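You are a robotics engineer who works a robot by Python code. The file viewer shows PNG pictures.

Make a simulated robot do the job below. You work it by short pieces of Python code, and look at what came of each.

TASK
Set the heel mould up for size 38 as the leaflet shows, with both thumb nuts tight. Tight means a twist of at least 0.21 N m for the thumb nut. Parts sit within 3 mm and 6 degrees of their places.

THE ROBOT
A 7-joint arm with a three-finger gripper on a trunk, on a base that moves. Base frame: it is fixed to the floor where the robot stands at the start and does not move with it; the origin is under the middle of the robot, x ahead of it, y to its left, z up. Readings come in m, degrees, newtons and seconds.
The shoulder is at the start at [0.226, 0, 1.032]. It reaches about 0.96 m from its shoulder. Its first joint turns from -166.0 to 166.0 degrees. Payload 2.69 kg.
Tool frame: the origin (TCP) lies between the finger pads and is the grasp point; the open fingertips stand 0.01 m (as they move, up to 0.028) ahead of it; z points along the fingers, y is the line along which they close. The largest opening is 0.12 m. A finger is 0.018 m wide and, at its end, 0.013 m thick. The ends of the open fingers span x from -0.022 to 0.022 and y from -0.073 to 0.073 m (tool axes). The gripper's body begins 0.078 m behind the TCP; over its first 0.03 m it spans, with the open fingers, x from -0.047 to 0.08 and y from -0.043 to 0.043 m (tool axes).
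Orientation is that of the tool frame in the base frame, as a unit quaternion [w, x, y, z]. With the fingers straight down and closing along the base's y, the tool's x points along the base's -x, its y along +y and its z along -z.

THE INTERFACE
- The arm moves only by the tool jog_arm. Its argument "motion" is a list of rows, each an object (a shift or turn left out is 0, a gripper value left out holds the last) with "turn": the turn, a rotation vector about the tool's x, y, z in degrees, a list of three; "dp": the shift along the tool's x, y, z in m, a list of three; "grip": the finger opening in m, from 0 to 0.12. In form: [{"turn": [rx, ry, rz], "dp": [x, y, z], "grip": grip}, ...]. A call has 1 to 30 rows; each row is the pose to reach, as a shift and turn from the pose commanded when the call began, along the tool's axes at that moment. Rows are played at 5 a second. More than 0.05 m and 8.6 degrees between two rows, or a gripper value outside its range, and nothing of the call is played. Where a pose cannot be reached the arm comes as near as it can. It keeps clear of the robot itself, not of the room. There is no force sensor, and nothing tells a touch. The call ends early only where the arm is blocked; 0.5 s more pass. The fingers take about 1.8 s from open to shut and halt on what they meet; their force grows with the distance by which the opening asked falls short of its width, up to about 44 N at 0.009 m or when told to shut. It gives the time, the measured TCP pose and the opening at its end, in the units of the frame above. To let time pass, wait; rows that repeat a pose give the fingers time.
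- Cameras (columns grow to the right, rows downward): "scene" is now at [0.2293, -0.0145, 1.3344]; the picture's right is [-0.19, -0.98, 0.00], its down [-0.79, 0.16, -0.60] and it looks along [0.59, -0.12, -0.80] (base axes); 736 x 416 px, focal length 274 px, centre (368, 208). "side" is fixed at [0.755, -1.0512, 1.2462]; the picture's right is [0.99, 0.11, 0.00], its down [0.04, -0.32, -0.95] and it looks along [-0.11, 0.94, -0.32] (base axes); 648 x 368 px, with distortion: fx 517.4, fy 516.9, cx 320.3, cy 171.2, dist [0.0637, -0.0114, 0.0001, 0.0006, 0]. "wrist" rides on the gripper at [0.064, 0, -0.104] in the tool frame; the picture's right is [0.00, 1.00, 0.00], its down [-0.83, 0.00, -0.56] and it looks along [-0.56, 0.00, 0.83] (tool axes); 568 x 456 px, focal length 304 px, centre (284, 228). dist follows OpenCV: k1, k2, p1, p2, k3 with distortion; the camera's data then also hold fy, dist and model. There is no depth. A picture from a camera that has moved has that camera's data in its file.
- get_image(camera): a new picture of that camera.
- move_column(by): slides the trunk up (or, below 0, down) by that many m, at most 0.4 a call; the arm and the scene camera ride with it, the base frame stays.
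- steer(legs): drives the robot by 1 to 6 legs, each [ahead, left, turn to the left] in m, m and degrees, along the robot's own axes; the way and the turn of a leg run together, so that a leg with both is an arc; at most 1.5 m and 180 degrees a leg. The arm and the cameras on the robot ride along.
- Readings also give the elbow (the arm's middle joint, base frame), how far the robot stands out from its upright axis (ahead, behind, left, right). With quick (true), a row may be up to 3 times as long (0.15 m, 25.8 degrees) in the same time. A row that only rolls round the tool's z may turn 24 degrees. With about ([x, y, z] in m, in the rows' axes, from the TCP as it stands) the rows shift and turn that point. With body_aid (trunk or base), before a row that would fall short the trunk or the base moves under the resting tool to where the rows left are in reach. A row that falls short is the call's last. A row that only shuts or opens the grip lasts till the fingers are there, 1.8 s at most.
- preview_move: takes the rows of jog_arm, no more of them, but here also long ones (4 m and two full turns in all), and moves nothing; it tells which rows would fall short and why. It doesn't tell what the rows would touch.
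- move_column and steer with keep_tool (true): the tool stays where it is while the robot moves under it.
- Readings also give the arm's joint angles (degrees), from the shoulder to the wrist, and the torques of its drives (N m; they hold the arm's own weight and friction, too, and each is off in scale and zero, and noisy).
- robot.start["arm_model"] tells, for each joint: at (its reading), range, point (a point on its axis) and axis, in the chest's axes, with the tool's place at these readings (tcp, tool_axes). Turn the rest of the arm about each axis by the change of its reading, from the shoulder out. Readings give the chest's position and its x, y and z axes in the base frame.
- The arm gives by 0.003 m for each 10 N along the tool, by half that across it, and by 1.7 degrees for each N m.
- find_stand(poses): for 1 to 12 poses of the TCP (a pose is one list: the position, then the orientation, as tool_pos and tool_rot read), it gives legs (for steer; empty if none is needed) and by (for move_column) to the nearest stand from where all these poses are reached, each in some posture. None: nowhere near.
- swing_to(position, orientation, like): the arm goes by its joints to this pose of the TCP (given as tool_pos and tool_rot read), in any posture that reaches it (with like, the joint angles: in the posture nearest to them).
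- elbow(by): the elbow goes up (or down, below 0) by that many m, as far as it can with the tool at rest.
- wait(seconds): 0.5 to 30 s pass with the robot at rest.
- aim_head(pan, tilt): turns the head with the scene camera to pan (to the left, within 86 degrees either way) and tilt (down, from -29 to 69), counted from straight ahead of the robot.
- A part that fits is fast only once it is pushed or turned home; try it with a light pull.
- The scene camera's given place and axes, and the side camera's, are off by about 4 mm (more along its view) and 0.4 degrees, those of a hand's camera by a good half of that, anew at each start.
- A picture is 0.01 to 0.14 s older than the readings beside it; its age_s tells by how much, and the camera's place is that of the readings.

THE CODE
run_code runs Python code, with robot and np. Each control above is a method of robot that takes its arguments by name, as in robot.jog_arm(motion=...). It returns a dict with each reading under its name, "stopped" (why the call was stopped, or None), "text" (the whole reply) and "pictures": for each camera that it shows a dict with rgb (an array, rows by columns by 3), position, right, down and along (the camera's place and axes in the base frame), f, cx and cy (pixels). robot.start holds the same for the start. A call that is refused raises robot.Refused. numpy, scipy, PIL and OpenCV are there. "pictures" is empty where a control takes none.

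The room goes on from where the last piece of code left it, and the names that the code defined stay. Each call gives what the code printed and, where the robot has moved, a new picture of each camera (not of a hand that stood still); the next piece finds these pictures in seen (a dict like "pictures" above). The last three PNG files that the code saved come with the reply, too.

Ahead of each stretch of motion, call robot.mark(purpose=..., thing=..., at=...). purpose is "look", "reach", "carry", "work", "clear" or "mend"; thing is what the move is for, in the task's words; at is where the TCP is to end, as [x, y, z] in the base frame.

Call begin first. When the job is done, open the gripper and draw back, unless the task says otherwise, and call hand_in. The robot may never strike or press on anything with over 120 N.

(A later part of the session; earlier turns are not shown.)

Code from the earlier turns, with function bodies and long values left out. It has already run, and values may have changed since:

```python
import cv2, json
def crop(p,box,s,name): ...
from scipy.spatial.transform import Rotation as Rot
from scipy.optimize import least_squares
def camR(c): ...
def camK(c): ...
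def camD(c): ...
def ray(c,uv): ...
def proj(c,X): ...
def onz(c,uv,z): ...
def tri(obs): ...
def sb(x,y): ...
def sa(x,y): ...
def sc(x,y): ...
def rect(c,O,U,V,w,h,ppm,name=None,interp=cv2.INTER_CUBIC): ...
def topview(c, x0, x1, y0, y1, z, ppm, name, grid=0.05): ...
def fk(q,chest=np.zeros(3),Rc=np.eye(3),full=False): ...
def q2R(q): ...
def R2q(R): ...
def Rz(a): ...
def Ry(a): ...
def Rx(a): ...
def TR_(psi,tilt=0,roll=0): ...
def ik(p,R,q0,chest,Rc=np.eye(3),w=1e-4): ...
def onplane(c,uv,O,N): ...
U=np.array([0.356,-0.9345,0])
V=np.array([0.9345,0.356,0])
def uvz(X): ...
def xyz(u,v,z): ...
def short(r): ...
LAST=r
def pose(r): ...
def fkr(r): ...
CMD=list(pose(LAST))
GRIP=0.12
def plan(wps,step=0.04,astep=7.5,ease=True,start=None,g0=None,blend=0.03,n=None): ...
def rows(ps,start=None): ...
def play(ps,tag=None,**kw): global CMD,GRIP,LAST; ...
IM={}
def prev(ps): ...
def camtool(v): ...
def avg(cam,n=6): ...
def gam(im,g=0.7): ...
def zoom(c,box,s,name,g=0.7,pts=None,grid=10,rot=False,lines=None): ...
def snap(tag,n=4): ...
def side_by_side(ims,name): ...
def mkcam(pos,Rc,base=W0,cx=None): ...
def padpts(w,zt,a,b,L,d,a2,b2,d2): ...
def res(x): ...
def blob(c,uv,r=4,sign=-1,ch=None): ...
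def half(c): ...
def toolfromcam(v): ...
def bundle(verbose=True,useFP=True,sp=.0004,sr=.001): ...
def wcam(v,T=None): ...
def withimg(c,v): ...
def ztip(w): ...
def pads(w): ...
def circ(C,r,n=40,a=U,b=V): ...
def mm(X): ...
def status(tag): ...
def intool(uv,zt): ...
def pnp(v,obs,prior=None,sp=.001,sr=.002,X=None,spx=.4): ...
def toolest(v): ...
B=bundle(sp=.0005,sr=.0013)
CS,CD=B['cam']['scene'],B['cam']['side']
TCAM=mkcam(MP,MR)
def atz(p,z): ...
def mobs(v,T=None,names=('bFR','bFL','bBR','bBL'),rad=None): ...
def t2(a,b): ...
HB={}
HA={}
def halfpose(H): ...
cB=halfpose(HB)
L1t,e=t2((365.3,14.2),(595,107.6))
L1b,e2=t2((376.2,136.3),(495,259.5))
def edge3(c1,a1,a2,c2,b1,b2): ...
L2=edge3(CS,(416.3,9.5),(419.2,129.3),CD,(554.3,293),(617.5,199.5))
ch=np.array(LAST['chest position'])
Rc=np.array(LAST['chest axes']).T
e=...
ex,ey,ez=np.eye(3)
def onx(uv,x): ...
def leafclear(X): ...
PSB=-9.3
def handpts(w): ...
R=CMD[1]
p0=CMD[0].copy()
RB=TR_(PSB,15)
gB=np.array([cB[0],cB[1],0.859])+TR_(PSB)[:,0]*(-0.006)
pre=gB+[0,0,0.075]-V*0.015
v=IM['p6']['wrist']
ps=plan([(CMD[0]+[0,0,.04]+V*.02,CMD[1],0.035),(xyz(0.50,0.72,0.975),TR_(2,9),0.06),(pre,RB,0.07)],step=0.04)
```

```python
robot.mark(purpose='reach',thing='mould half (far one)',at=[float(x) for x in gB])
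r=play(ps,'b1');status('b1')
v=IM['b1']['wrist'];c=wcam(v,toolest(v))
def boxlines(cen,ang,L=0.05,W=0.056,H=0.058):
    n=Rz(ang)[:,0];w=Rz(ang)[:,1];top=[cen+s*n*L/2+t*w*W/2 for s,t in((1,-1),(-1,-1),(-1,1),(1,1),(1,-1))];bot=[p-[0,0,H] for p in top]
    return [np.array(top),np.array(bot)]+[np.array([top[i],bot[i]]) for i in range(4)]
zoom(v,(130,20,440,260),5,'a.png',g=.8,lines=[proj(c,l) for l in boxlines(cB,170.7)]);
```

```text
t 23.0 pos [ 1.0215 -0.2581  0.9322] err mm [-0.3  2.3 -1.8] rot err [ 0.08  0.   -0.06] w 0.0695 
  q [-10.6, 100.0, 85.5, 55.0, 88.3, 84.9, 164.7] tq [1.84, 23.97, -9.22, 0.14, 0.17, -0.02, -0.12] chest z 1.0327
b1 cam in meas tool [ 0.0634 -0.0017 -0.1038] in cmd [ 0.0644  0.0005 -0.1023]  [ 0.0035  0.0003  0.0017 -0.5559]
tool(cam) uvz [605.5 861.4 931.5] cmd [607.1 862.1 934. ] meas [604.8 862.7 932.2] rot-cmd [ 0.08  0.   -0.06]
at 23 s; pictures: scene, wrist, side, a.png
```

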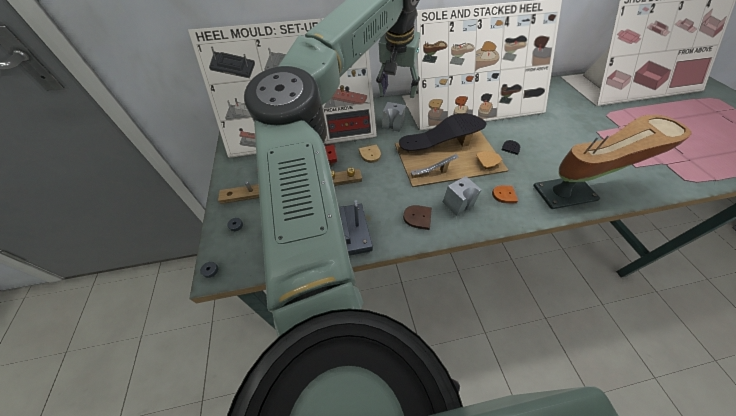

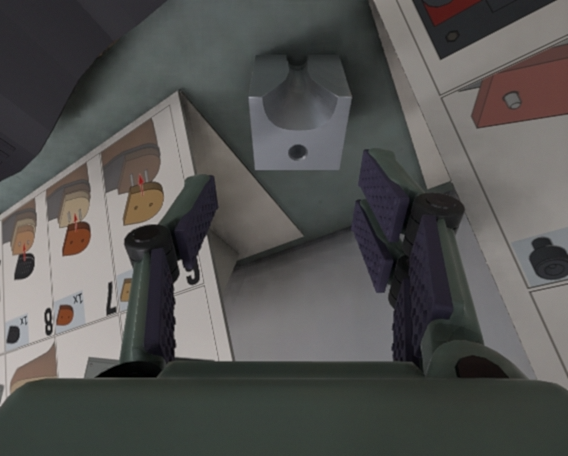

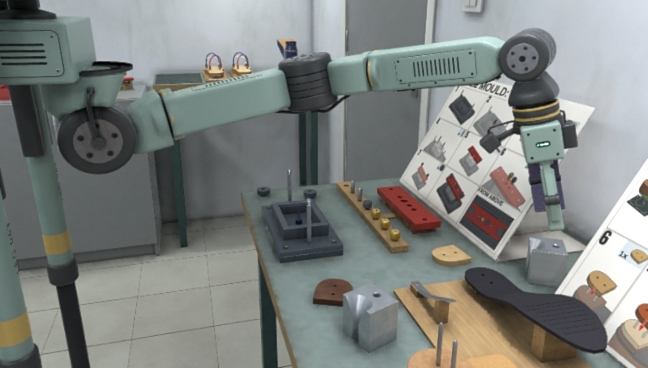

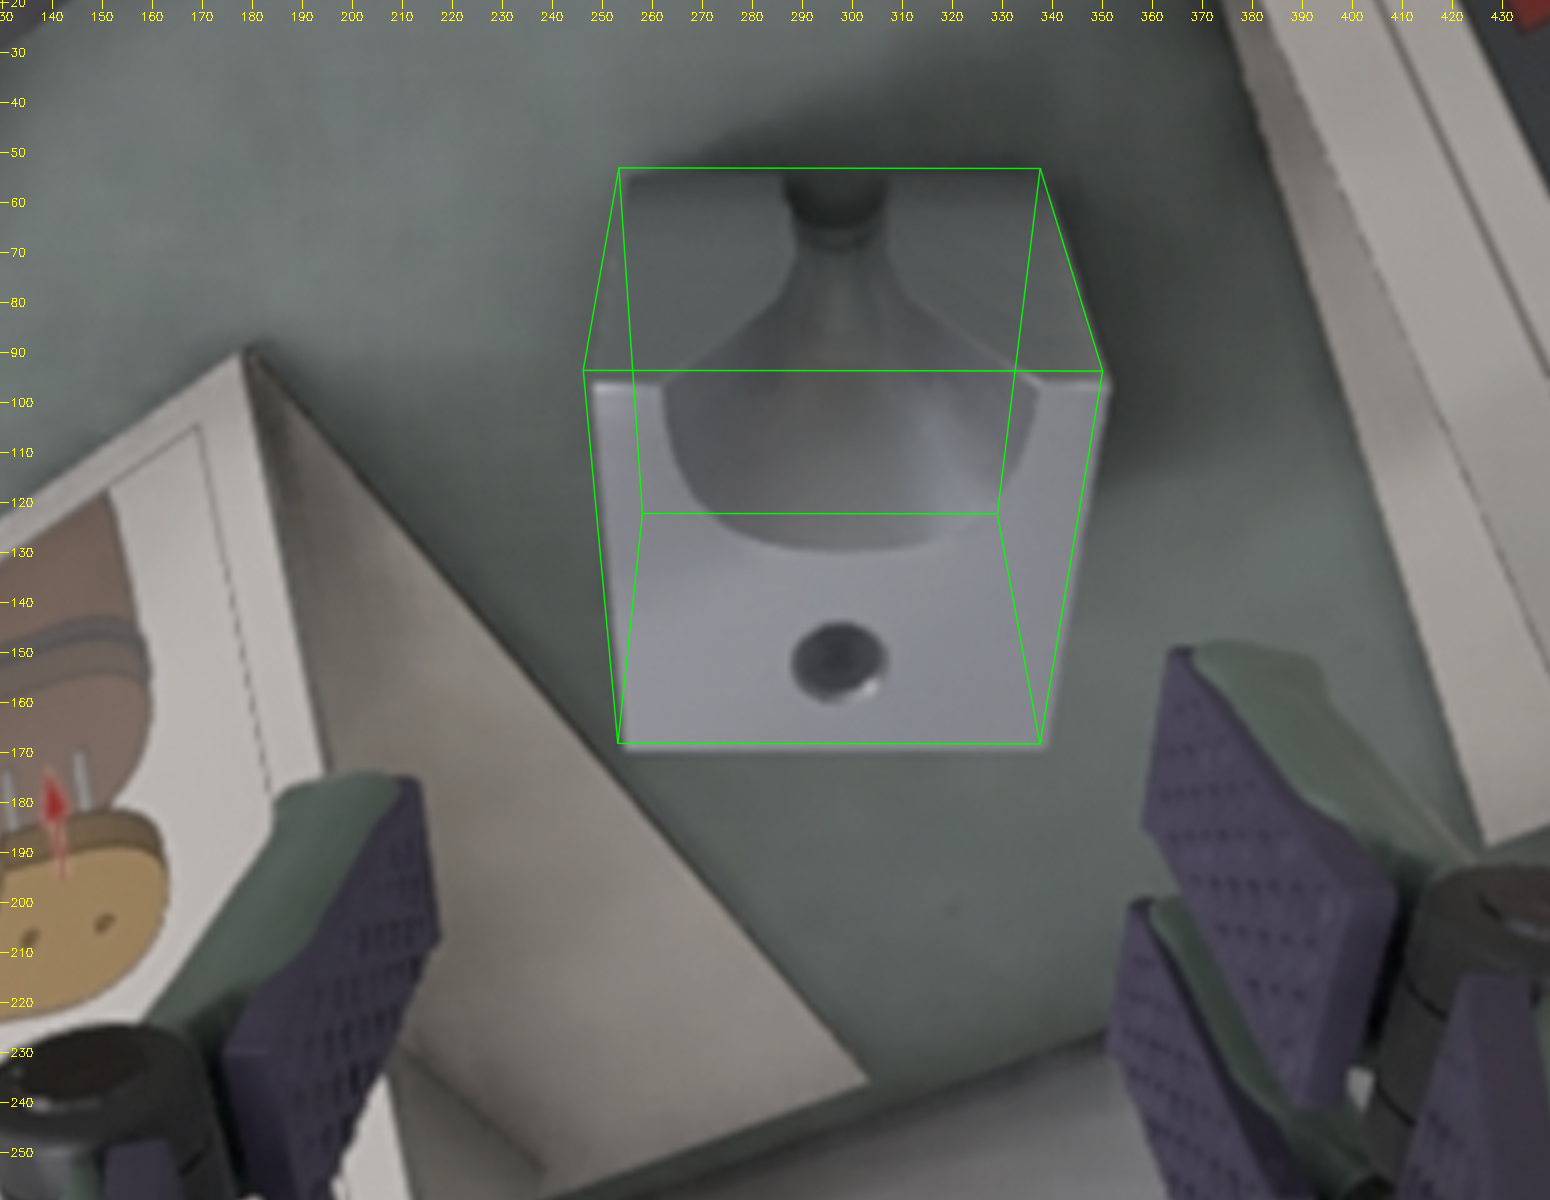

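```python
def boxc(cen,ang,L=0.05,W=0.056,H=0.058):
    n=Rz(ang)[:,0];w=Rz(ang)[:,1];d={}
    for k,s,t in(('c1',1,-1),('b1',-1,-1),('b2',-1,1),('c2',1,1)):
        d[k]=cen+s*n*L/2+t*w*W/2;d[k+'_']=d[k]-[0,0,H]
    d['hole']=cen-n*0.011;return d
def fitbox(c,obs,cen,ang,sz=.001):
    def f(x):
        d=boxc(x[:3],x[3]);return np.r_[(proj(c,[d[k] for k in obs])-list(obs.values())).ravel()/.4,(x[2]-cen[2])/sz]
    s=least_squares(f,np.r_[cen,ang],x_scale=[.001]*3+[1]);print('box',mm(s.x[:3]),round(s.x[3],2),np.round(s.fun*.4,1));return s.x[:3],s.x[3]
T=toolest(v);c=wcam(v,T)
cB2,aB=fitbox(c,dict(c2=(248.2,96),c1=(351.7,95.5),b2=(254.5,169.5),b1=(339,169.5),hole=(297.5,152)),cB,170.7)
sag=T[0]-CMD[0];print('sag',mm(sag))
PSB=aB-180;RB=TR_(PSB,15);gB=np.array([cB2[0],cB2[1],cB2[2]+0.002])+TR_(PSB)[:,0]*(-0.006)
print(mm(gB),leafclear(handpts(.068)@RB.T+gB))
ps=plan([(gB-sag+[0,0,0.04],RB,0.068),(gB-sag,RB,0.068)],step=0.02,blend=.012);prev(ps)
robot.mark(purpose='reach',thing='mould half (far one)',at=[float(x) for x in gB])
r=play(ps,'b2');status('b2')
v=IM['b2']['wrist'];c=wcam(v,toolest(v))
zoom(v,(100,40,500,320),4,'a.png',g=.8,lines=[proj(c,l) for l in boxlines(cB2,aB)]);
```

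```text
box [603.7 873.3 856. ] 170.82 [-0.1 -0.3 -0.1  0.1  0.3  0.2 -0.1  0.1  0.1 -0.1  0.1]
sag [-1.3 -0.  -1.4]
[606.8 878.5 858. ] (np.float64(0.00583227178311041), np.float64(0.022871040272326244))
6 every row is in reach
t 24.4 pos [ 1.0389 -0.2554  0.8581] err mm [ 1.4  0.  -1.4] rot err [-0.03  0.24 -0.09] w 0.0677 
  q [-9.0, 94.3, 88.6, 52.1, 90.9, 79.3, 166.3] tq [1.28, 25.09, -9.26, 0.66, 0.18, -0.11, -0.14] chest z 1.0327
b2 cam in meas tool [ 0.0642 -0.0007 -0.1048] in cmd [ 0.0627 -0.0002 -0.1034]  [ 0.0022  0.0007  0.0007 -0.5531]
tool(cam) uvz [607.7 878.3 858.2] cmd [608.1 878.6 859.5] meas [608.5 879.9 858.1] rot-cmd [-0.08  0.1  -0.14]
at 24 s; pictures: scene, wrist, side, a.png
```

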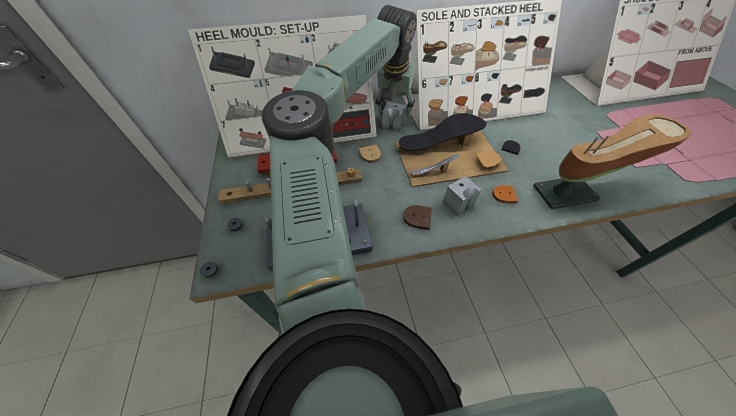

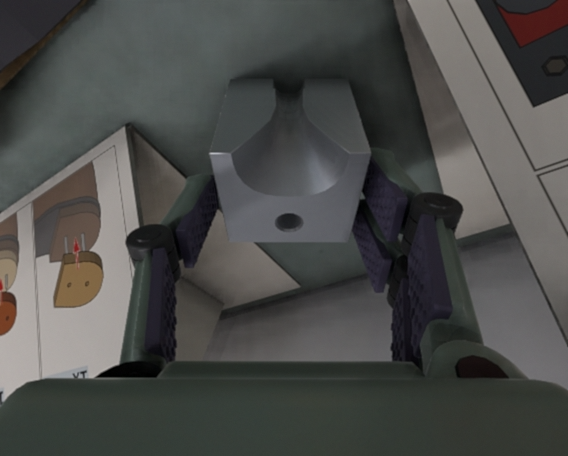

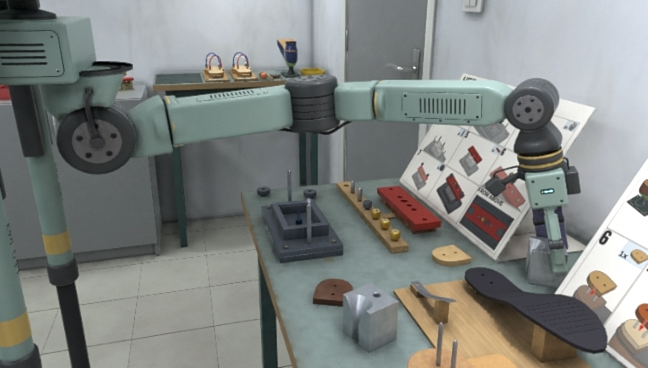

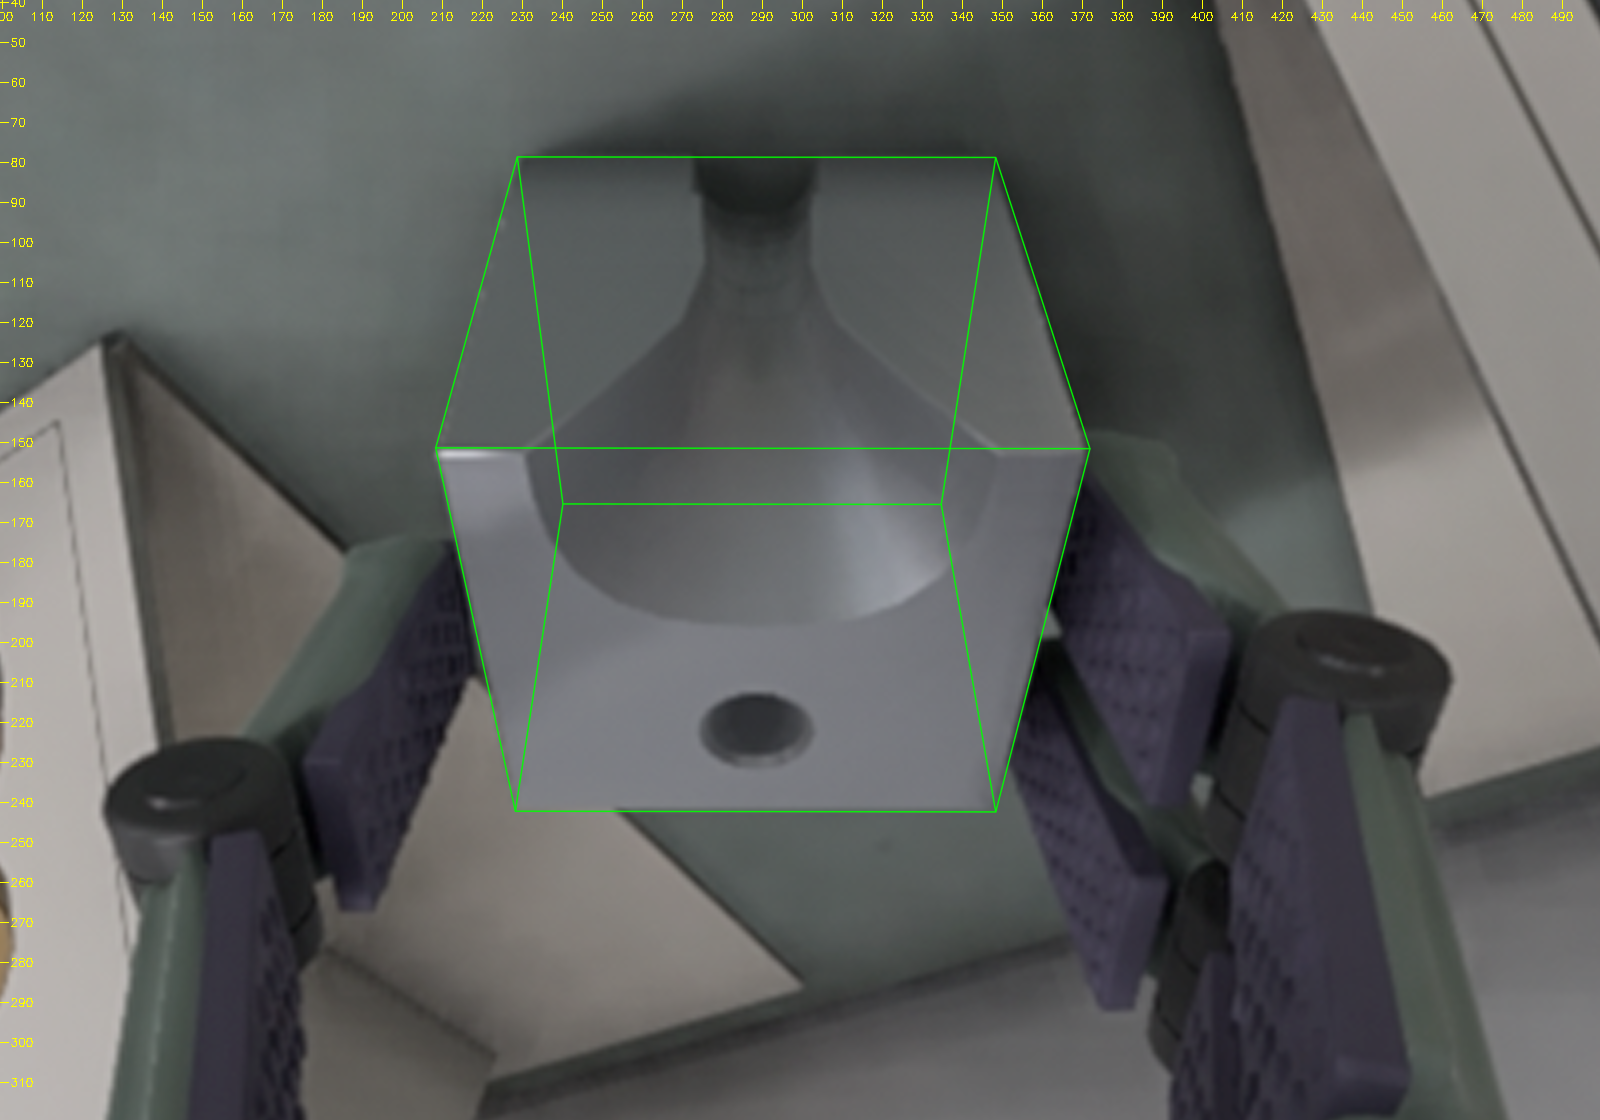

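```python
R=CMD[1];p0=CMD[0]+R@[0,0.0008,0]
r=play([(p0,R,0.06),(p0,R,0.052),(p0,R,0.044),(p0,R,0.044),(p0,R,0.044)],'b3')
if 0.05<r['width']<0.06:
    robot.mark(purpose='carry',thing='mould half (far one)',at=[float(x) for x in xyz(0.3116,0.516,0.915)])
    r=play([(p0+[0,0,z]-V*dv,R,GRIP) for z,dv in((.005,0),(.015,0),(.03,0),(.048,.002),(.066,.008),(.08,.02))],'b4')
v=IM['b4']['wrist'];zoom(v,(180,50,400,270),6,'a.png',g=.8);
```

```text
t 26.2 pos [ 1.0373 -0.2544  0.8597] err mm [-0.3  0.3  0.2] rot err [-0.16  0.13 -0.1 ] w 0.056 
  q [-9.2, 94.3, 88.6, 52.2, 90.9, 79.3, 166.4] tq [1.59, 24.5, -8.99, 0.53, 0.19, -0.01, -0.1] chest z 1.0327
b3 cam in meas tool [ 0.062  -0.0016 -0.1033] in cmd [ 0.0621 -0.001  -0.1037]  [ 0.0016  0.0017 -0.0005 -0.5532]
t 27.9 pos [ 1.0197 -0.2606  0.9392] err mm [ 0.8  1.2 -0.3] rot err [-0.04  0.13 -0.09] w 0.056 
  q [-10.8, 100.7, 85.5, 55.6, 87.7, 85.3, 164.2] tq [2.16, 25.88, -10.75, -0.36, 0.13, -0.19, -0.05] chest z 1.0327
b4 cam in meas tool [ 0.0637 -0.0014 -0.1038] in cmd [ 0.063   0.0001 -0.1036]  [ 0.0032  0.003  -0.0006 -0.5536]
at 28 s; pictures: scene, wrist, side, a.png
```

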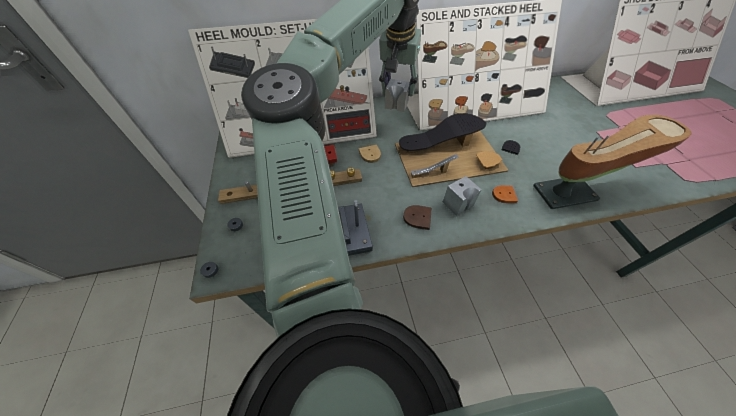

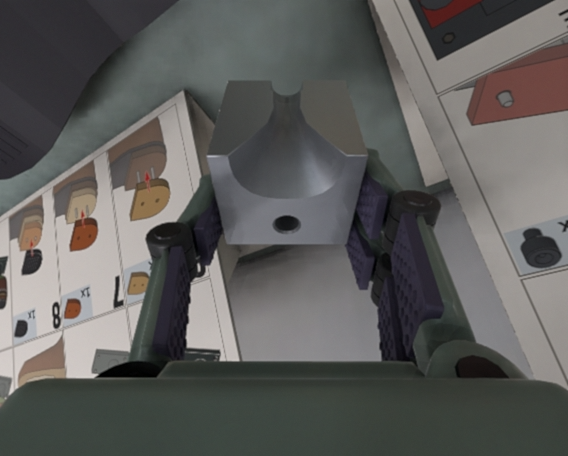

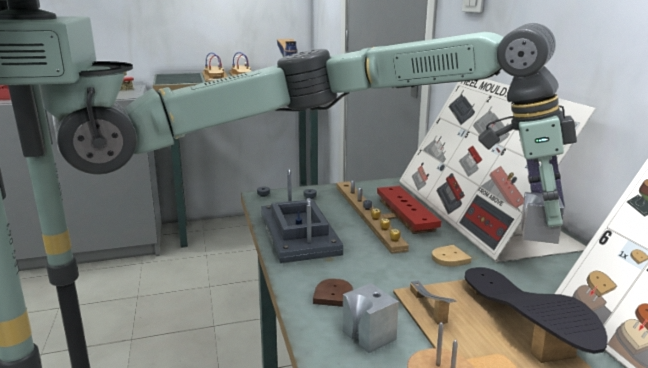

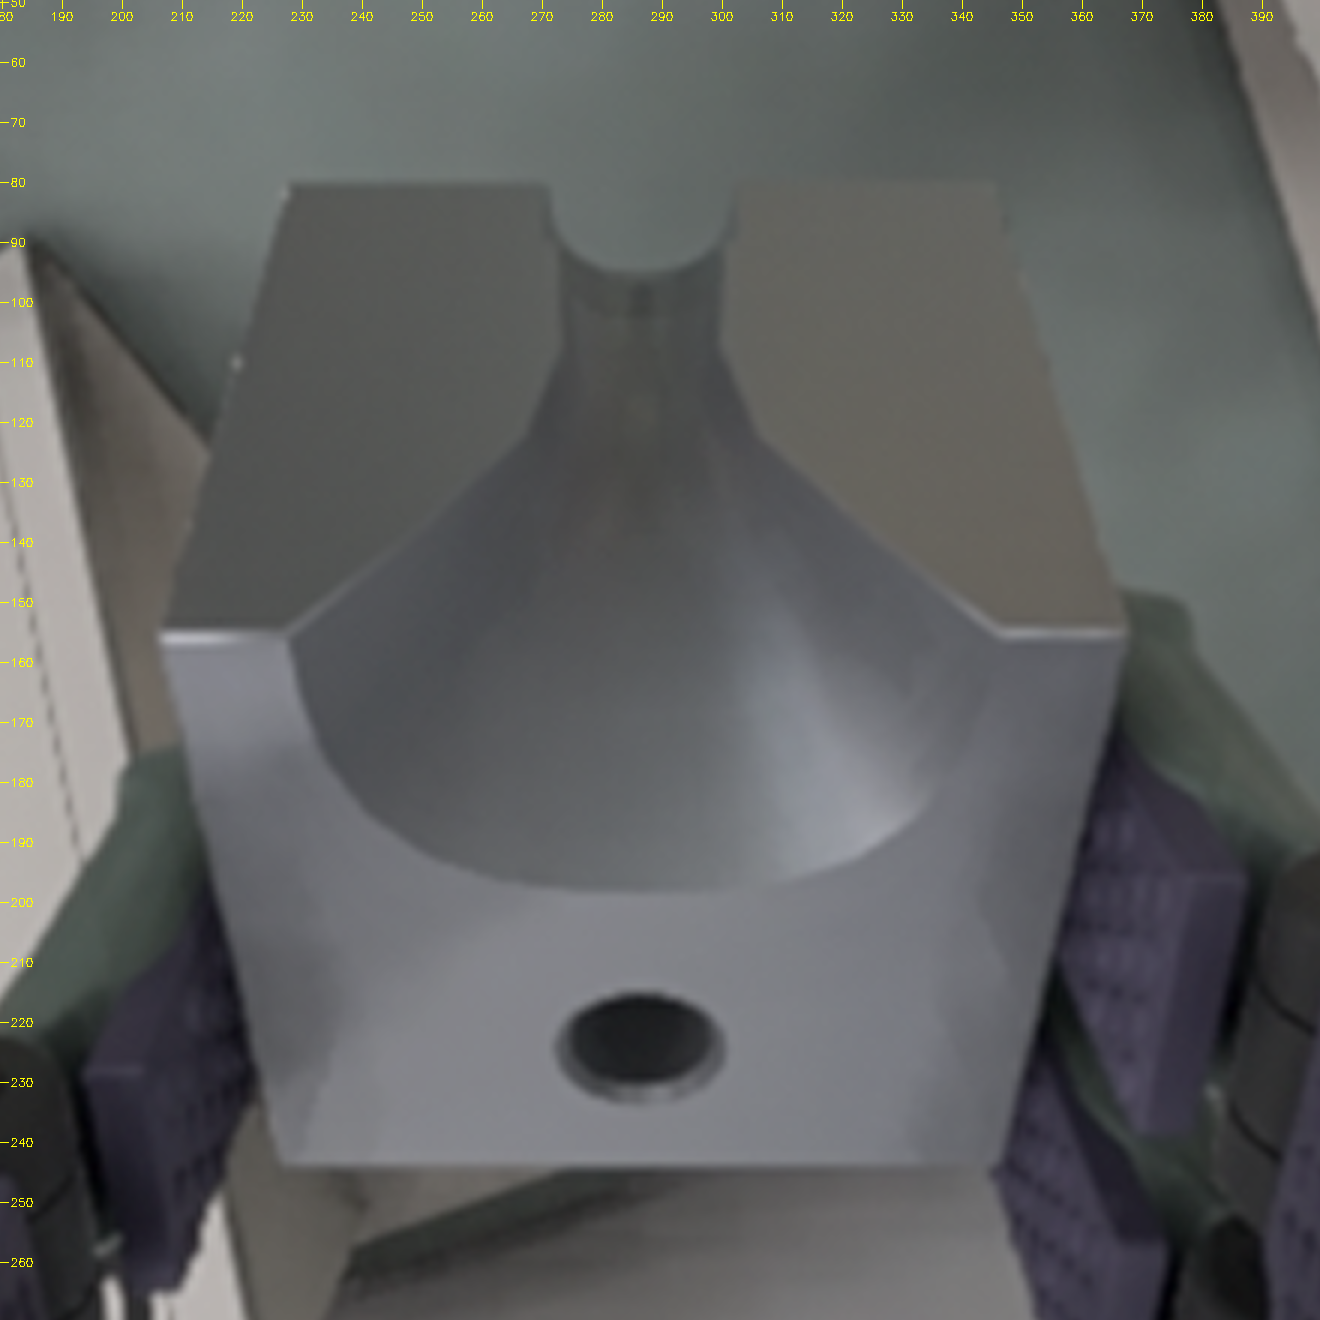

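```python
def boxl(L=0.05,W=0.056,H=0.058):
    return boxc(np.zeros(3),0,L,W,H)
def fitheld(obs,p0,R0h,sr=.004,sd=.0004):
    def f(x):
        d=boxl(0.05+x[6],0.056+x[7],0.058+x[8]);Rh=Rot.from_rotvec(x[3:6]).as_matrix()@R0h
        return np.r_[(proj(TCAM,[p0+x[:3]+Rh@d[k] for k in obs])-list(obs.values())).ravel()/.4,x[:3]/.003,x[3:6]/sr,x[6:9]/sd]
    s=least_squares(f,np.zeros(9),x_scale=.001);x=s.x
    print('held',np.round((p0+x[:3])*1e3,1),'drot',np.round(np.degrees(x[3:6]),2),'dims',np.round(x[6:]*1e3,1),'res',np.round(s.fun[:2*len(obs)]*.4,1))
    return p0+x[:3],Rot.from_rotvec(x[3:6]).as_matrix()@R0h
def shift(a,b,box):
    x0,y0,x1,y1=box;A=a['rgb'][y0:y1,x0:x1].mean(2).astype(np.float32);Bm=b['rgb'][y0:y1,x0:x1].mean(2).astype(np.float32)
    try:
        cc,Wm=cv2.findTransformECC(A,Bm,np.eye(2,3,dtype=np.float32),cv2.MOTION_TRANSLATION,(3,100,1e-6),None,1);return np.round(Wm[:,2],2),round(cc,3)
    except Exception as e: return None
print(shift(IM['b3']['wrist'],IM['b4']['wrist'],(262,208,312,240)),shift(IM['b3']['wrist'],IM['b4']['wrist'],(212,146,240,166)))
T=toolest(IM['b3']['wrist']);ph=T[1].T@(cB2-T[0]);Rh=T[1].T@Rz(aB);print(ph)
obsB=dict(c2=(206.3,155.3),c1=(367.7,154.7),b2=(226.3,243.8),b1=(346.3,244),c2_=(228,80.3),c1_=(345.7,79.7),hole=(286.3,224.3))
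fitheld(obsB,ph,Rh,sr=.05);phB,RhB=fitheld(obsB,ph,Rh)
MA=21.2;MU=Rz(MA-90)[:,0];MV=Rz(MA)[:,0];MC=xyz(0.3430,0.5163,0.819)
def mo(u,v,z): return MC+MU*u+MV*v+[0,0,z]
def mmo(X): d=np.array(X)-MC;return np.round(np.array([d@MU,d@MV,d[2]])*1e3,1)
def tool_for(cen,Robj,ph,Rh): R=Robj@Rh.T;return cen-R@ph,R
pt,Rt=tool_for(mo(-0.0256,0,0.058),Rz(MA-90),phB,RhB);print(mm(pt),Rt[:,2])
pre=pt+[0,0,0.034]
ps=plan([(xyz(0.57,0.79,0.985),TR_(5,15)),(xyz(0.43,0.63,1.0),TR_(62,15)),(pt+[0,0,0.10]+V*.005,Rt),(pre,Rt)],step=0.035,astep=7.8,blend=.03);prev(ps)
print(np.min([leafclear(handpts(.056)@R_.T+p) for p,R_,g in ps],0))
for p,R_,g in ps: print(mm(p),mmo(p+R_@(phB+RhB@[0,0,-.058])))
```

```text
(array([0.13, 0.04], dtype=float32), 0.995) (array([0.29, 0.15], dtype=float32), 0.97)
[0.0072 0.0005 0.0014]
held [ 6.5 -0.1  0.5] drot [-0.27  0.33 -0.23] dims [-0.2 -0.4  0.5] res [-0.4 -0.3  0.1  0.2  0.7 -0.  -0.3 -0.  -0.5  0.   0.2  0.3  0.2 -0.1]
held [ 6.6 -0.1  0.4] drot [-0.15  0.2  -0.15] dims [-0.3 -0.4  0.6] res [-0.2 -0.5  0.3  0.1  0.6  0.  -0.4  0.  -0.5  0.   0.1  0.5  0.2 -0.1]
[311.2 516.  879.1] [-0.0906  0.2447 -0.9654]
20 every row is in reach
[0.0331 0.0571]
[599.6 844.7 948.9] [255.6 321.2  69.8]
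[585.5 818.7 966.1] [241.9 295.   87. ]
[570.5 793.7 980.1] [227.3 269.9 101. ]
[553.2 770.9 986.8] [210.7 247.  107.7]
[534.5 749.5 988.8] [192.7 225.6 109.7]
[515.8 728.1 990.8] [174.7 204.4 111.7]
[497.1 706.7 992.8] [156.7 183.3 113.7]
[478.4 685.4 994.8] [138.7 162.2 115.7]
[459.7 664.  996.8] [120.6 141.3 117.8]
[441.  642.8 998.6] [102.5 120.7 119.5]
[422.4 623.4 998.2] [ 84.4 102.  119.1]
[403.9 606.1 995.4] [ 66.4  85.4 116.3]
[385.4 589.1 992.1] [ 48.2  69.3 113.1]
[366.9 572.2 988.9] [ 30.   53.2 109.8]
[348.4 555.2 985.6] [ 11.7  37.2 106.6]
[329.9 538.2 982.4] [ -6.8  21.2 103.3]
[315.9 524.8 971.6] [-20.8   8.7  92.5]
[311.2 518.5 945.4] [-25.6   2.5  66.4]
[311.2 516.8 923.3] [-25.6   0.8  44.2]
[311.2 516.  913.1] [-25.6   0.   34. ]
at 28 s; pictures: scene, wrist, side
```

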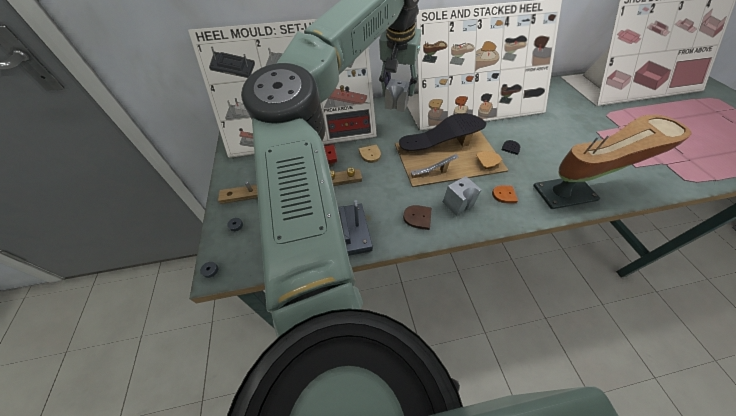

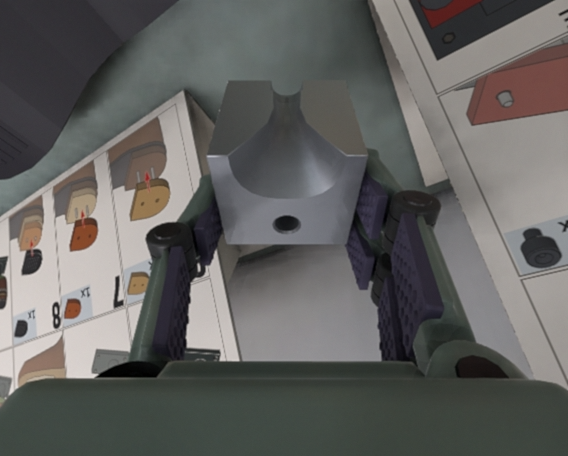

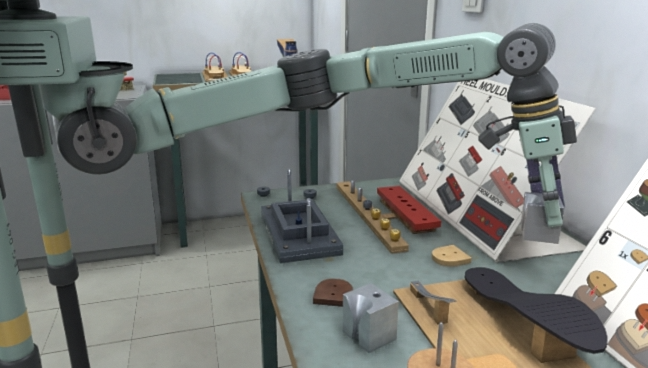

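```python
robot.mark(purpose='carry',thing='mould half (far one)',at=[float(x) for x in pre])
r=play(ps,'b5');status('b5')
v=IM['b5']['wrist'];T=toolest(v);c=wcam(v,T)
zoom(v,(100,0,470,270),4.3,'a.png',pts=proj(c,[B['X'][n] for n in B['X'] if n[0] in'bcoifs' and len(n)<=3 and n[:2] not in('be','br')]));
zoom(IM['b5']['side'],(255,150,355,255),10,'b.png');
```

```text
t 32.2 pos [ 0.5938 -0.107   0.9125] err mm [ 0.8  0.1 -0.6] rot err [ 0.13 -0.02 -0.16] w 0.056 
  q [-72.1, 111.5, 79.0, 133.4, 74.3, 96.4, 27.6] tq [1.3, 12.21, -10.27, -3.12, 0.19, 0.86, -0.05] chest z 1.0312
b5 cam in meas tool [ 0.0636 -0.0007 -0.1031] in cmd [ 0.0642 -0.0011 -0.1025]  [ 0.0039  0.0042 -0.0013 -0.5567]
tool(cam) uvz [312.4 517.  910.9] cmd [311.2 516.  913.1] meas [311.4 516.8 912.5] rot-cmd [ 0.18  0.13 -0.1 ]
at 32 s; pictures: scene, wrist, side, a.png, b.png
```

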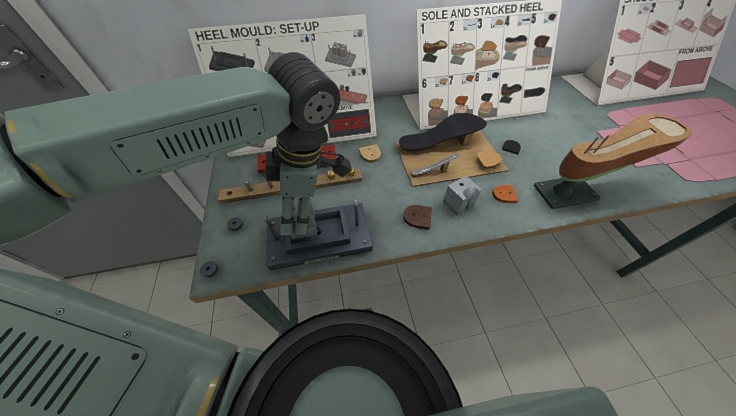

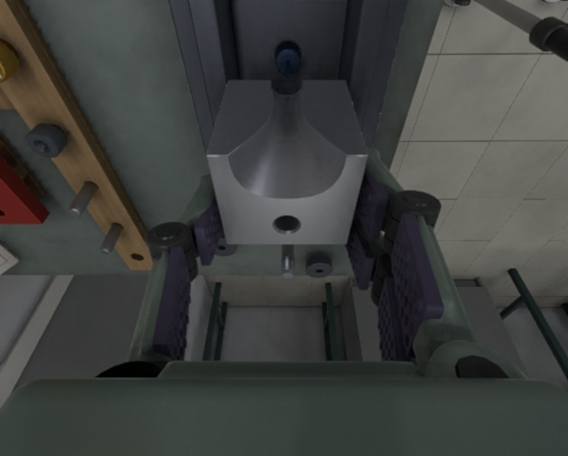

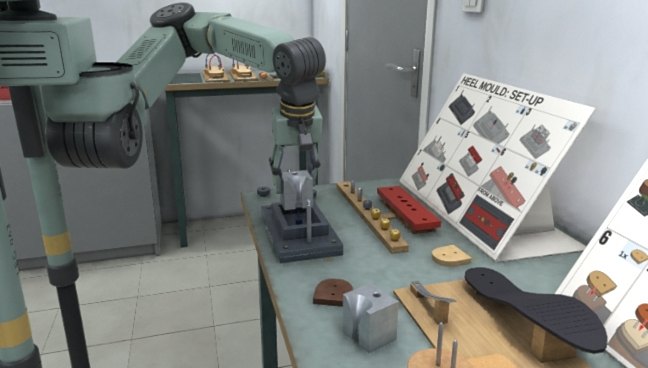

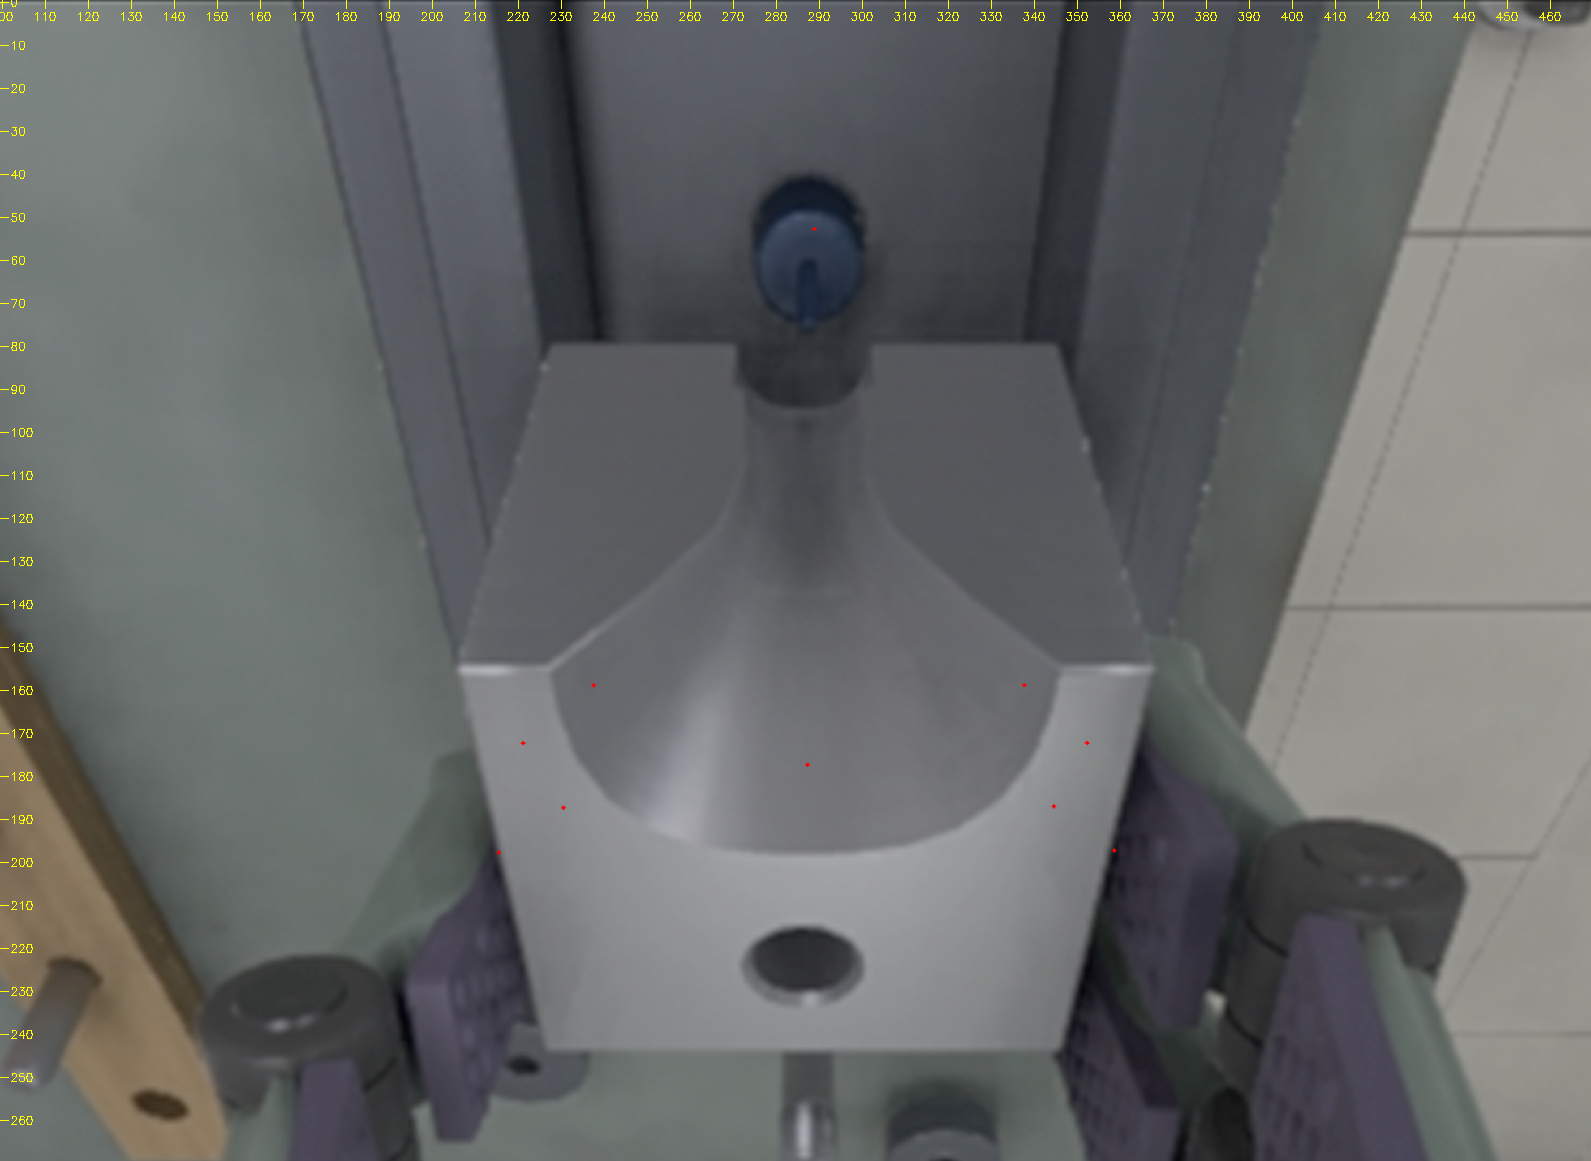

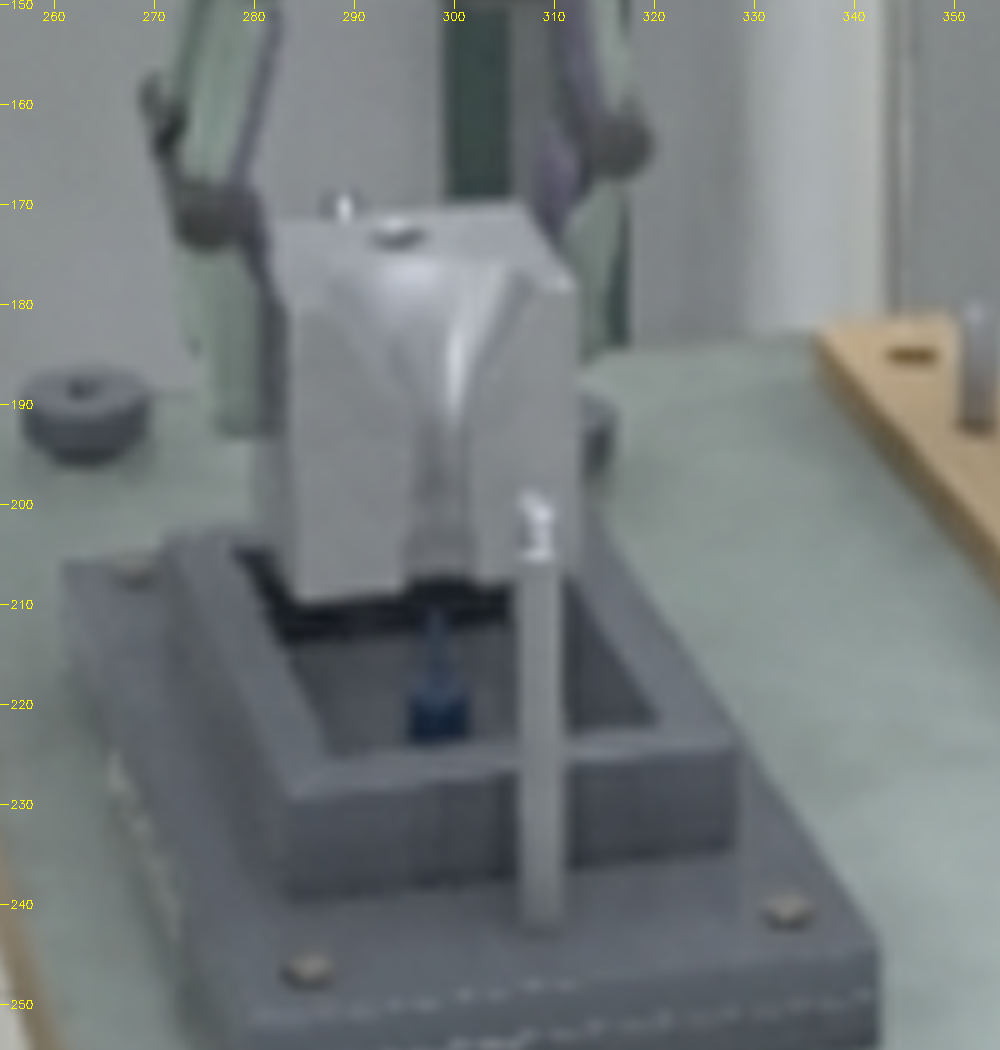

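```python
zoom(v,(0,110,160,290),7,'a.png',g=.6,pts=proj(c,[B['X'][n] for n in('d1','d2','dp','rFL','pFL','h1')]));zoom(v,(200,230,350,290),9,'b.png',g=.6,pts=proj(c,[B['X'][n] for n in('sL','nn','nf')]));
zoom(IM['p6']['wrist'],(90,35,530,240),3.6,'c.png');
```

```text
at 32 s; pictures: a.png, b.png, c.png
```

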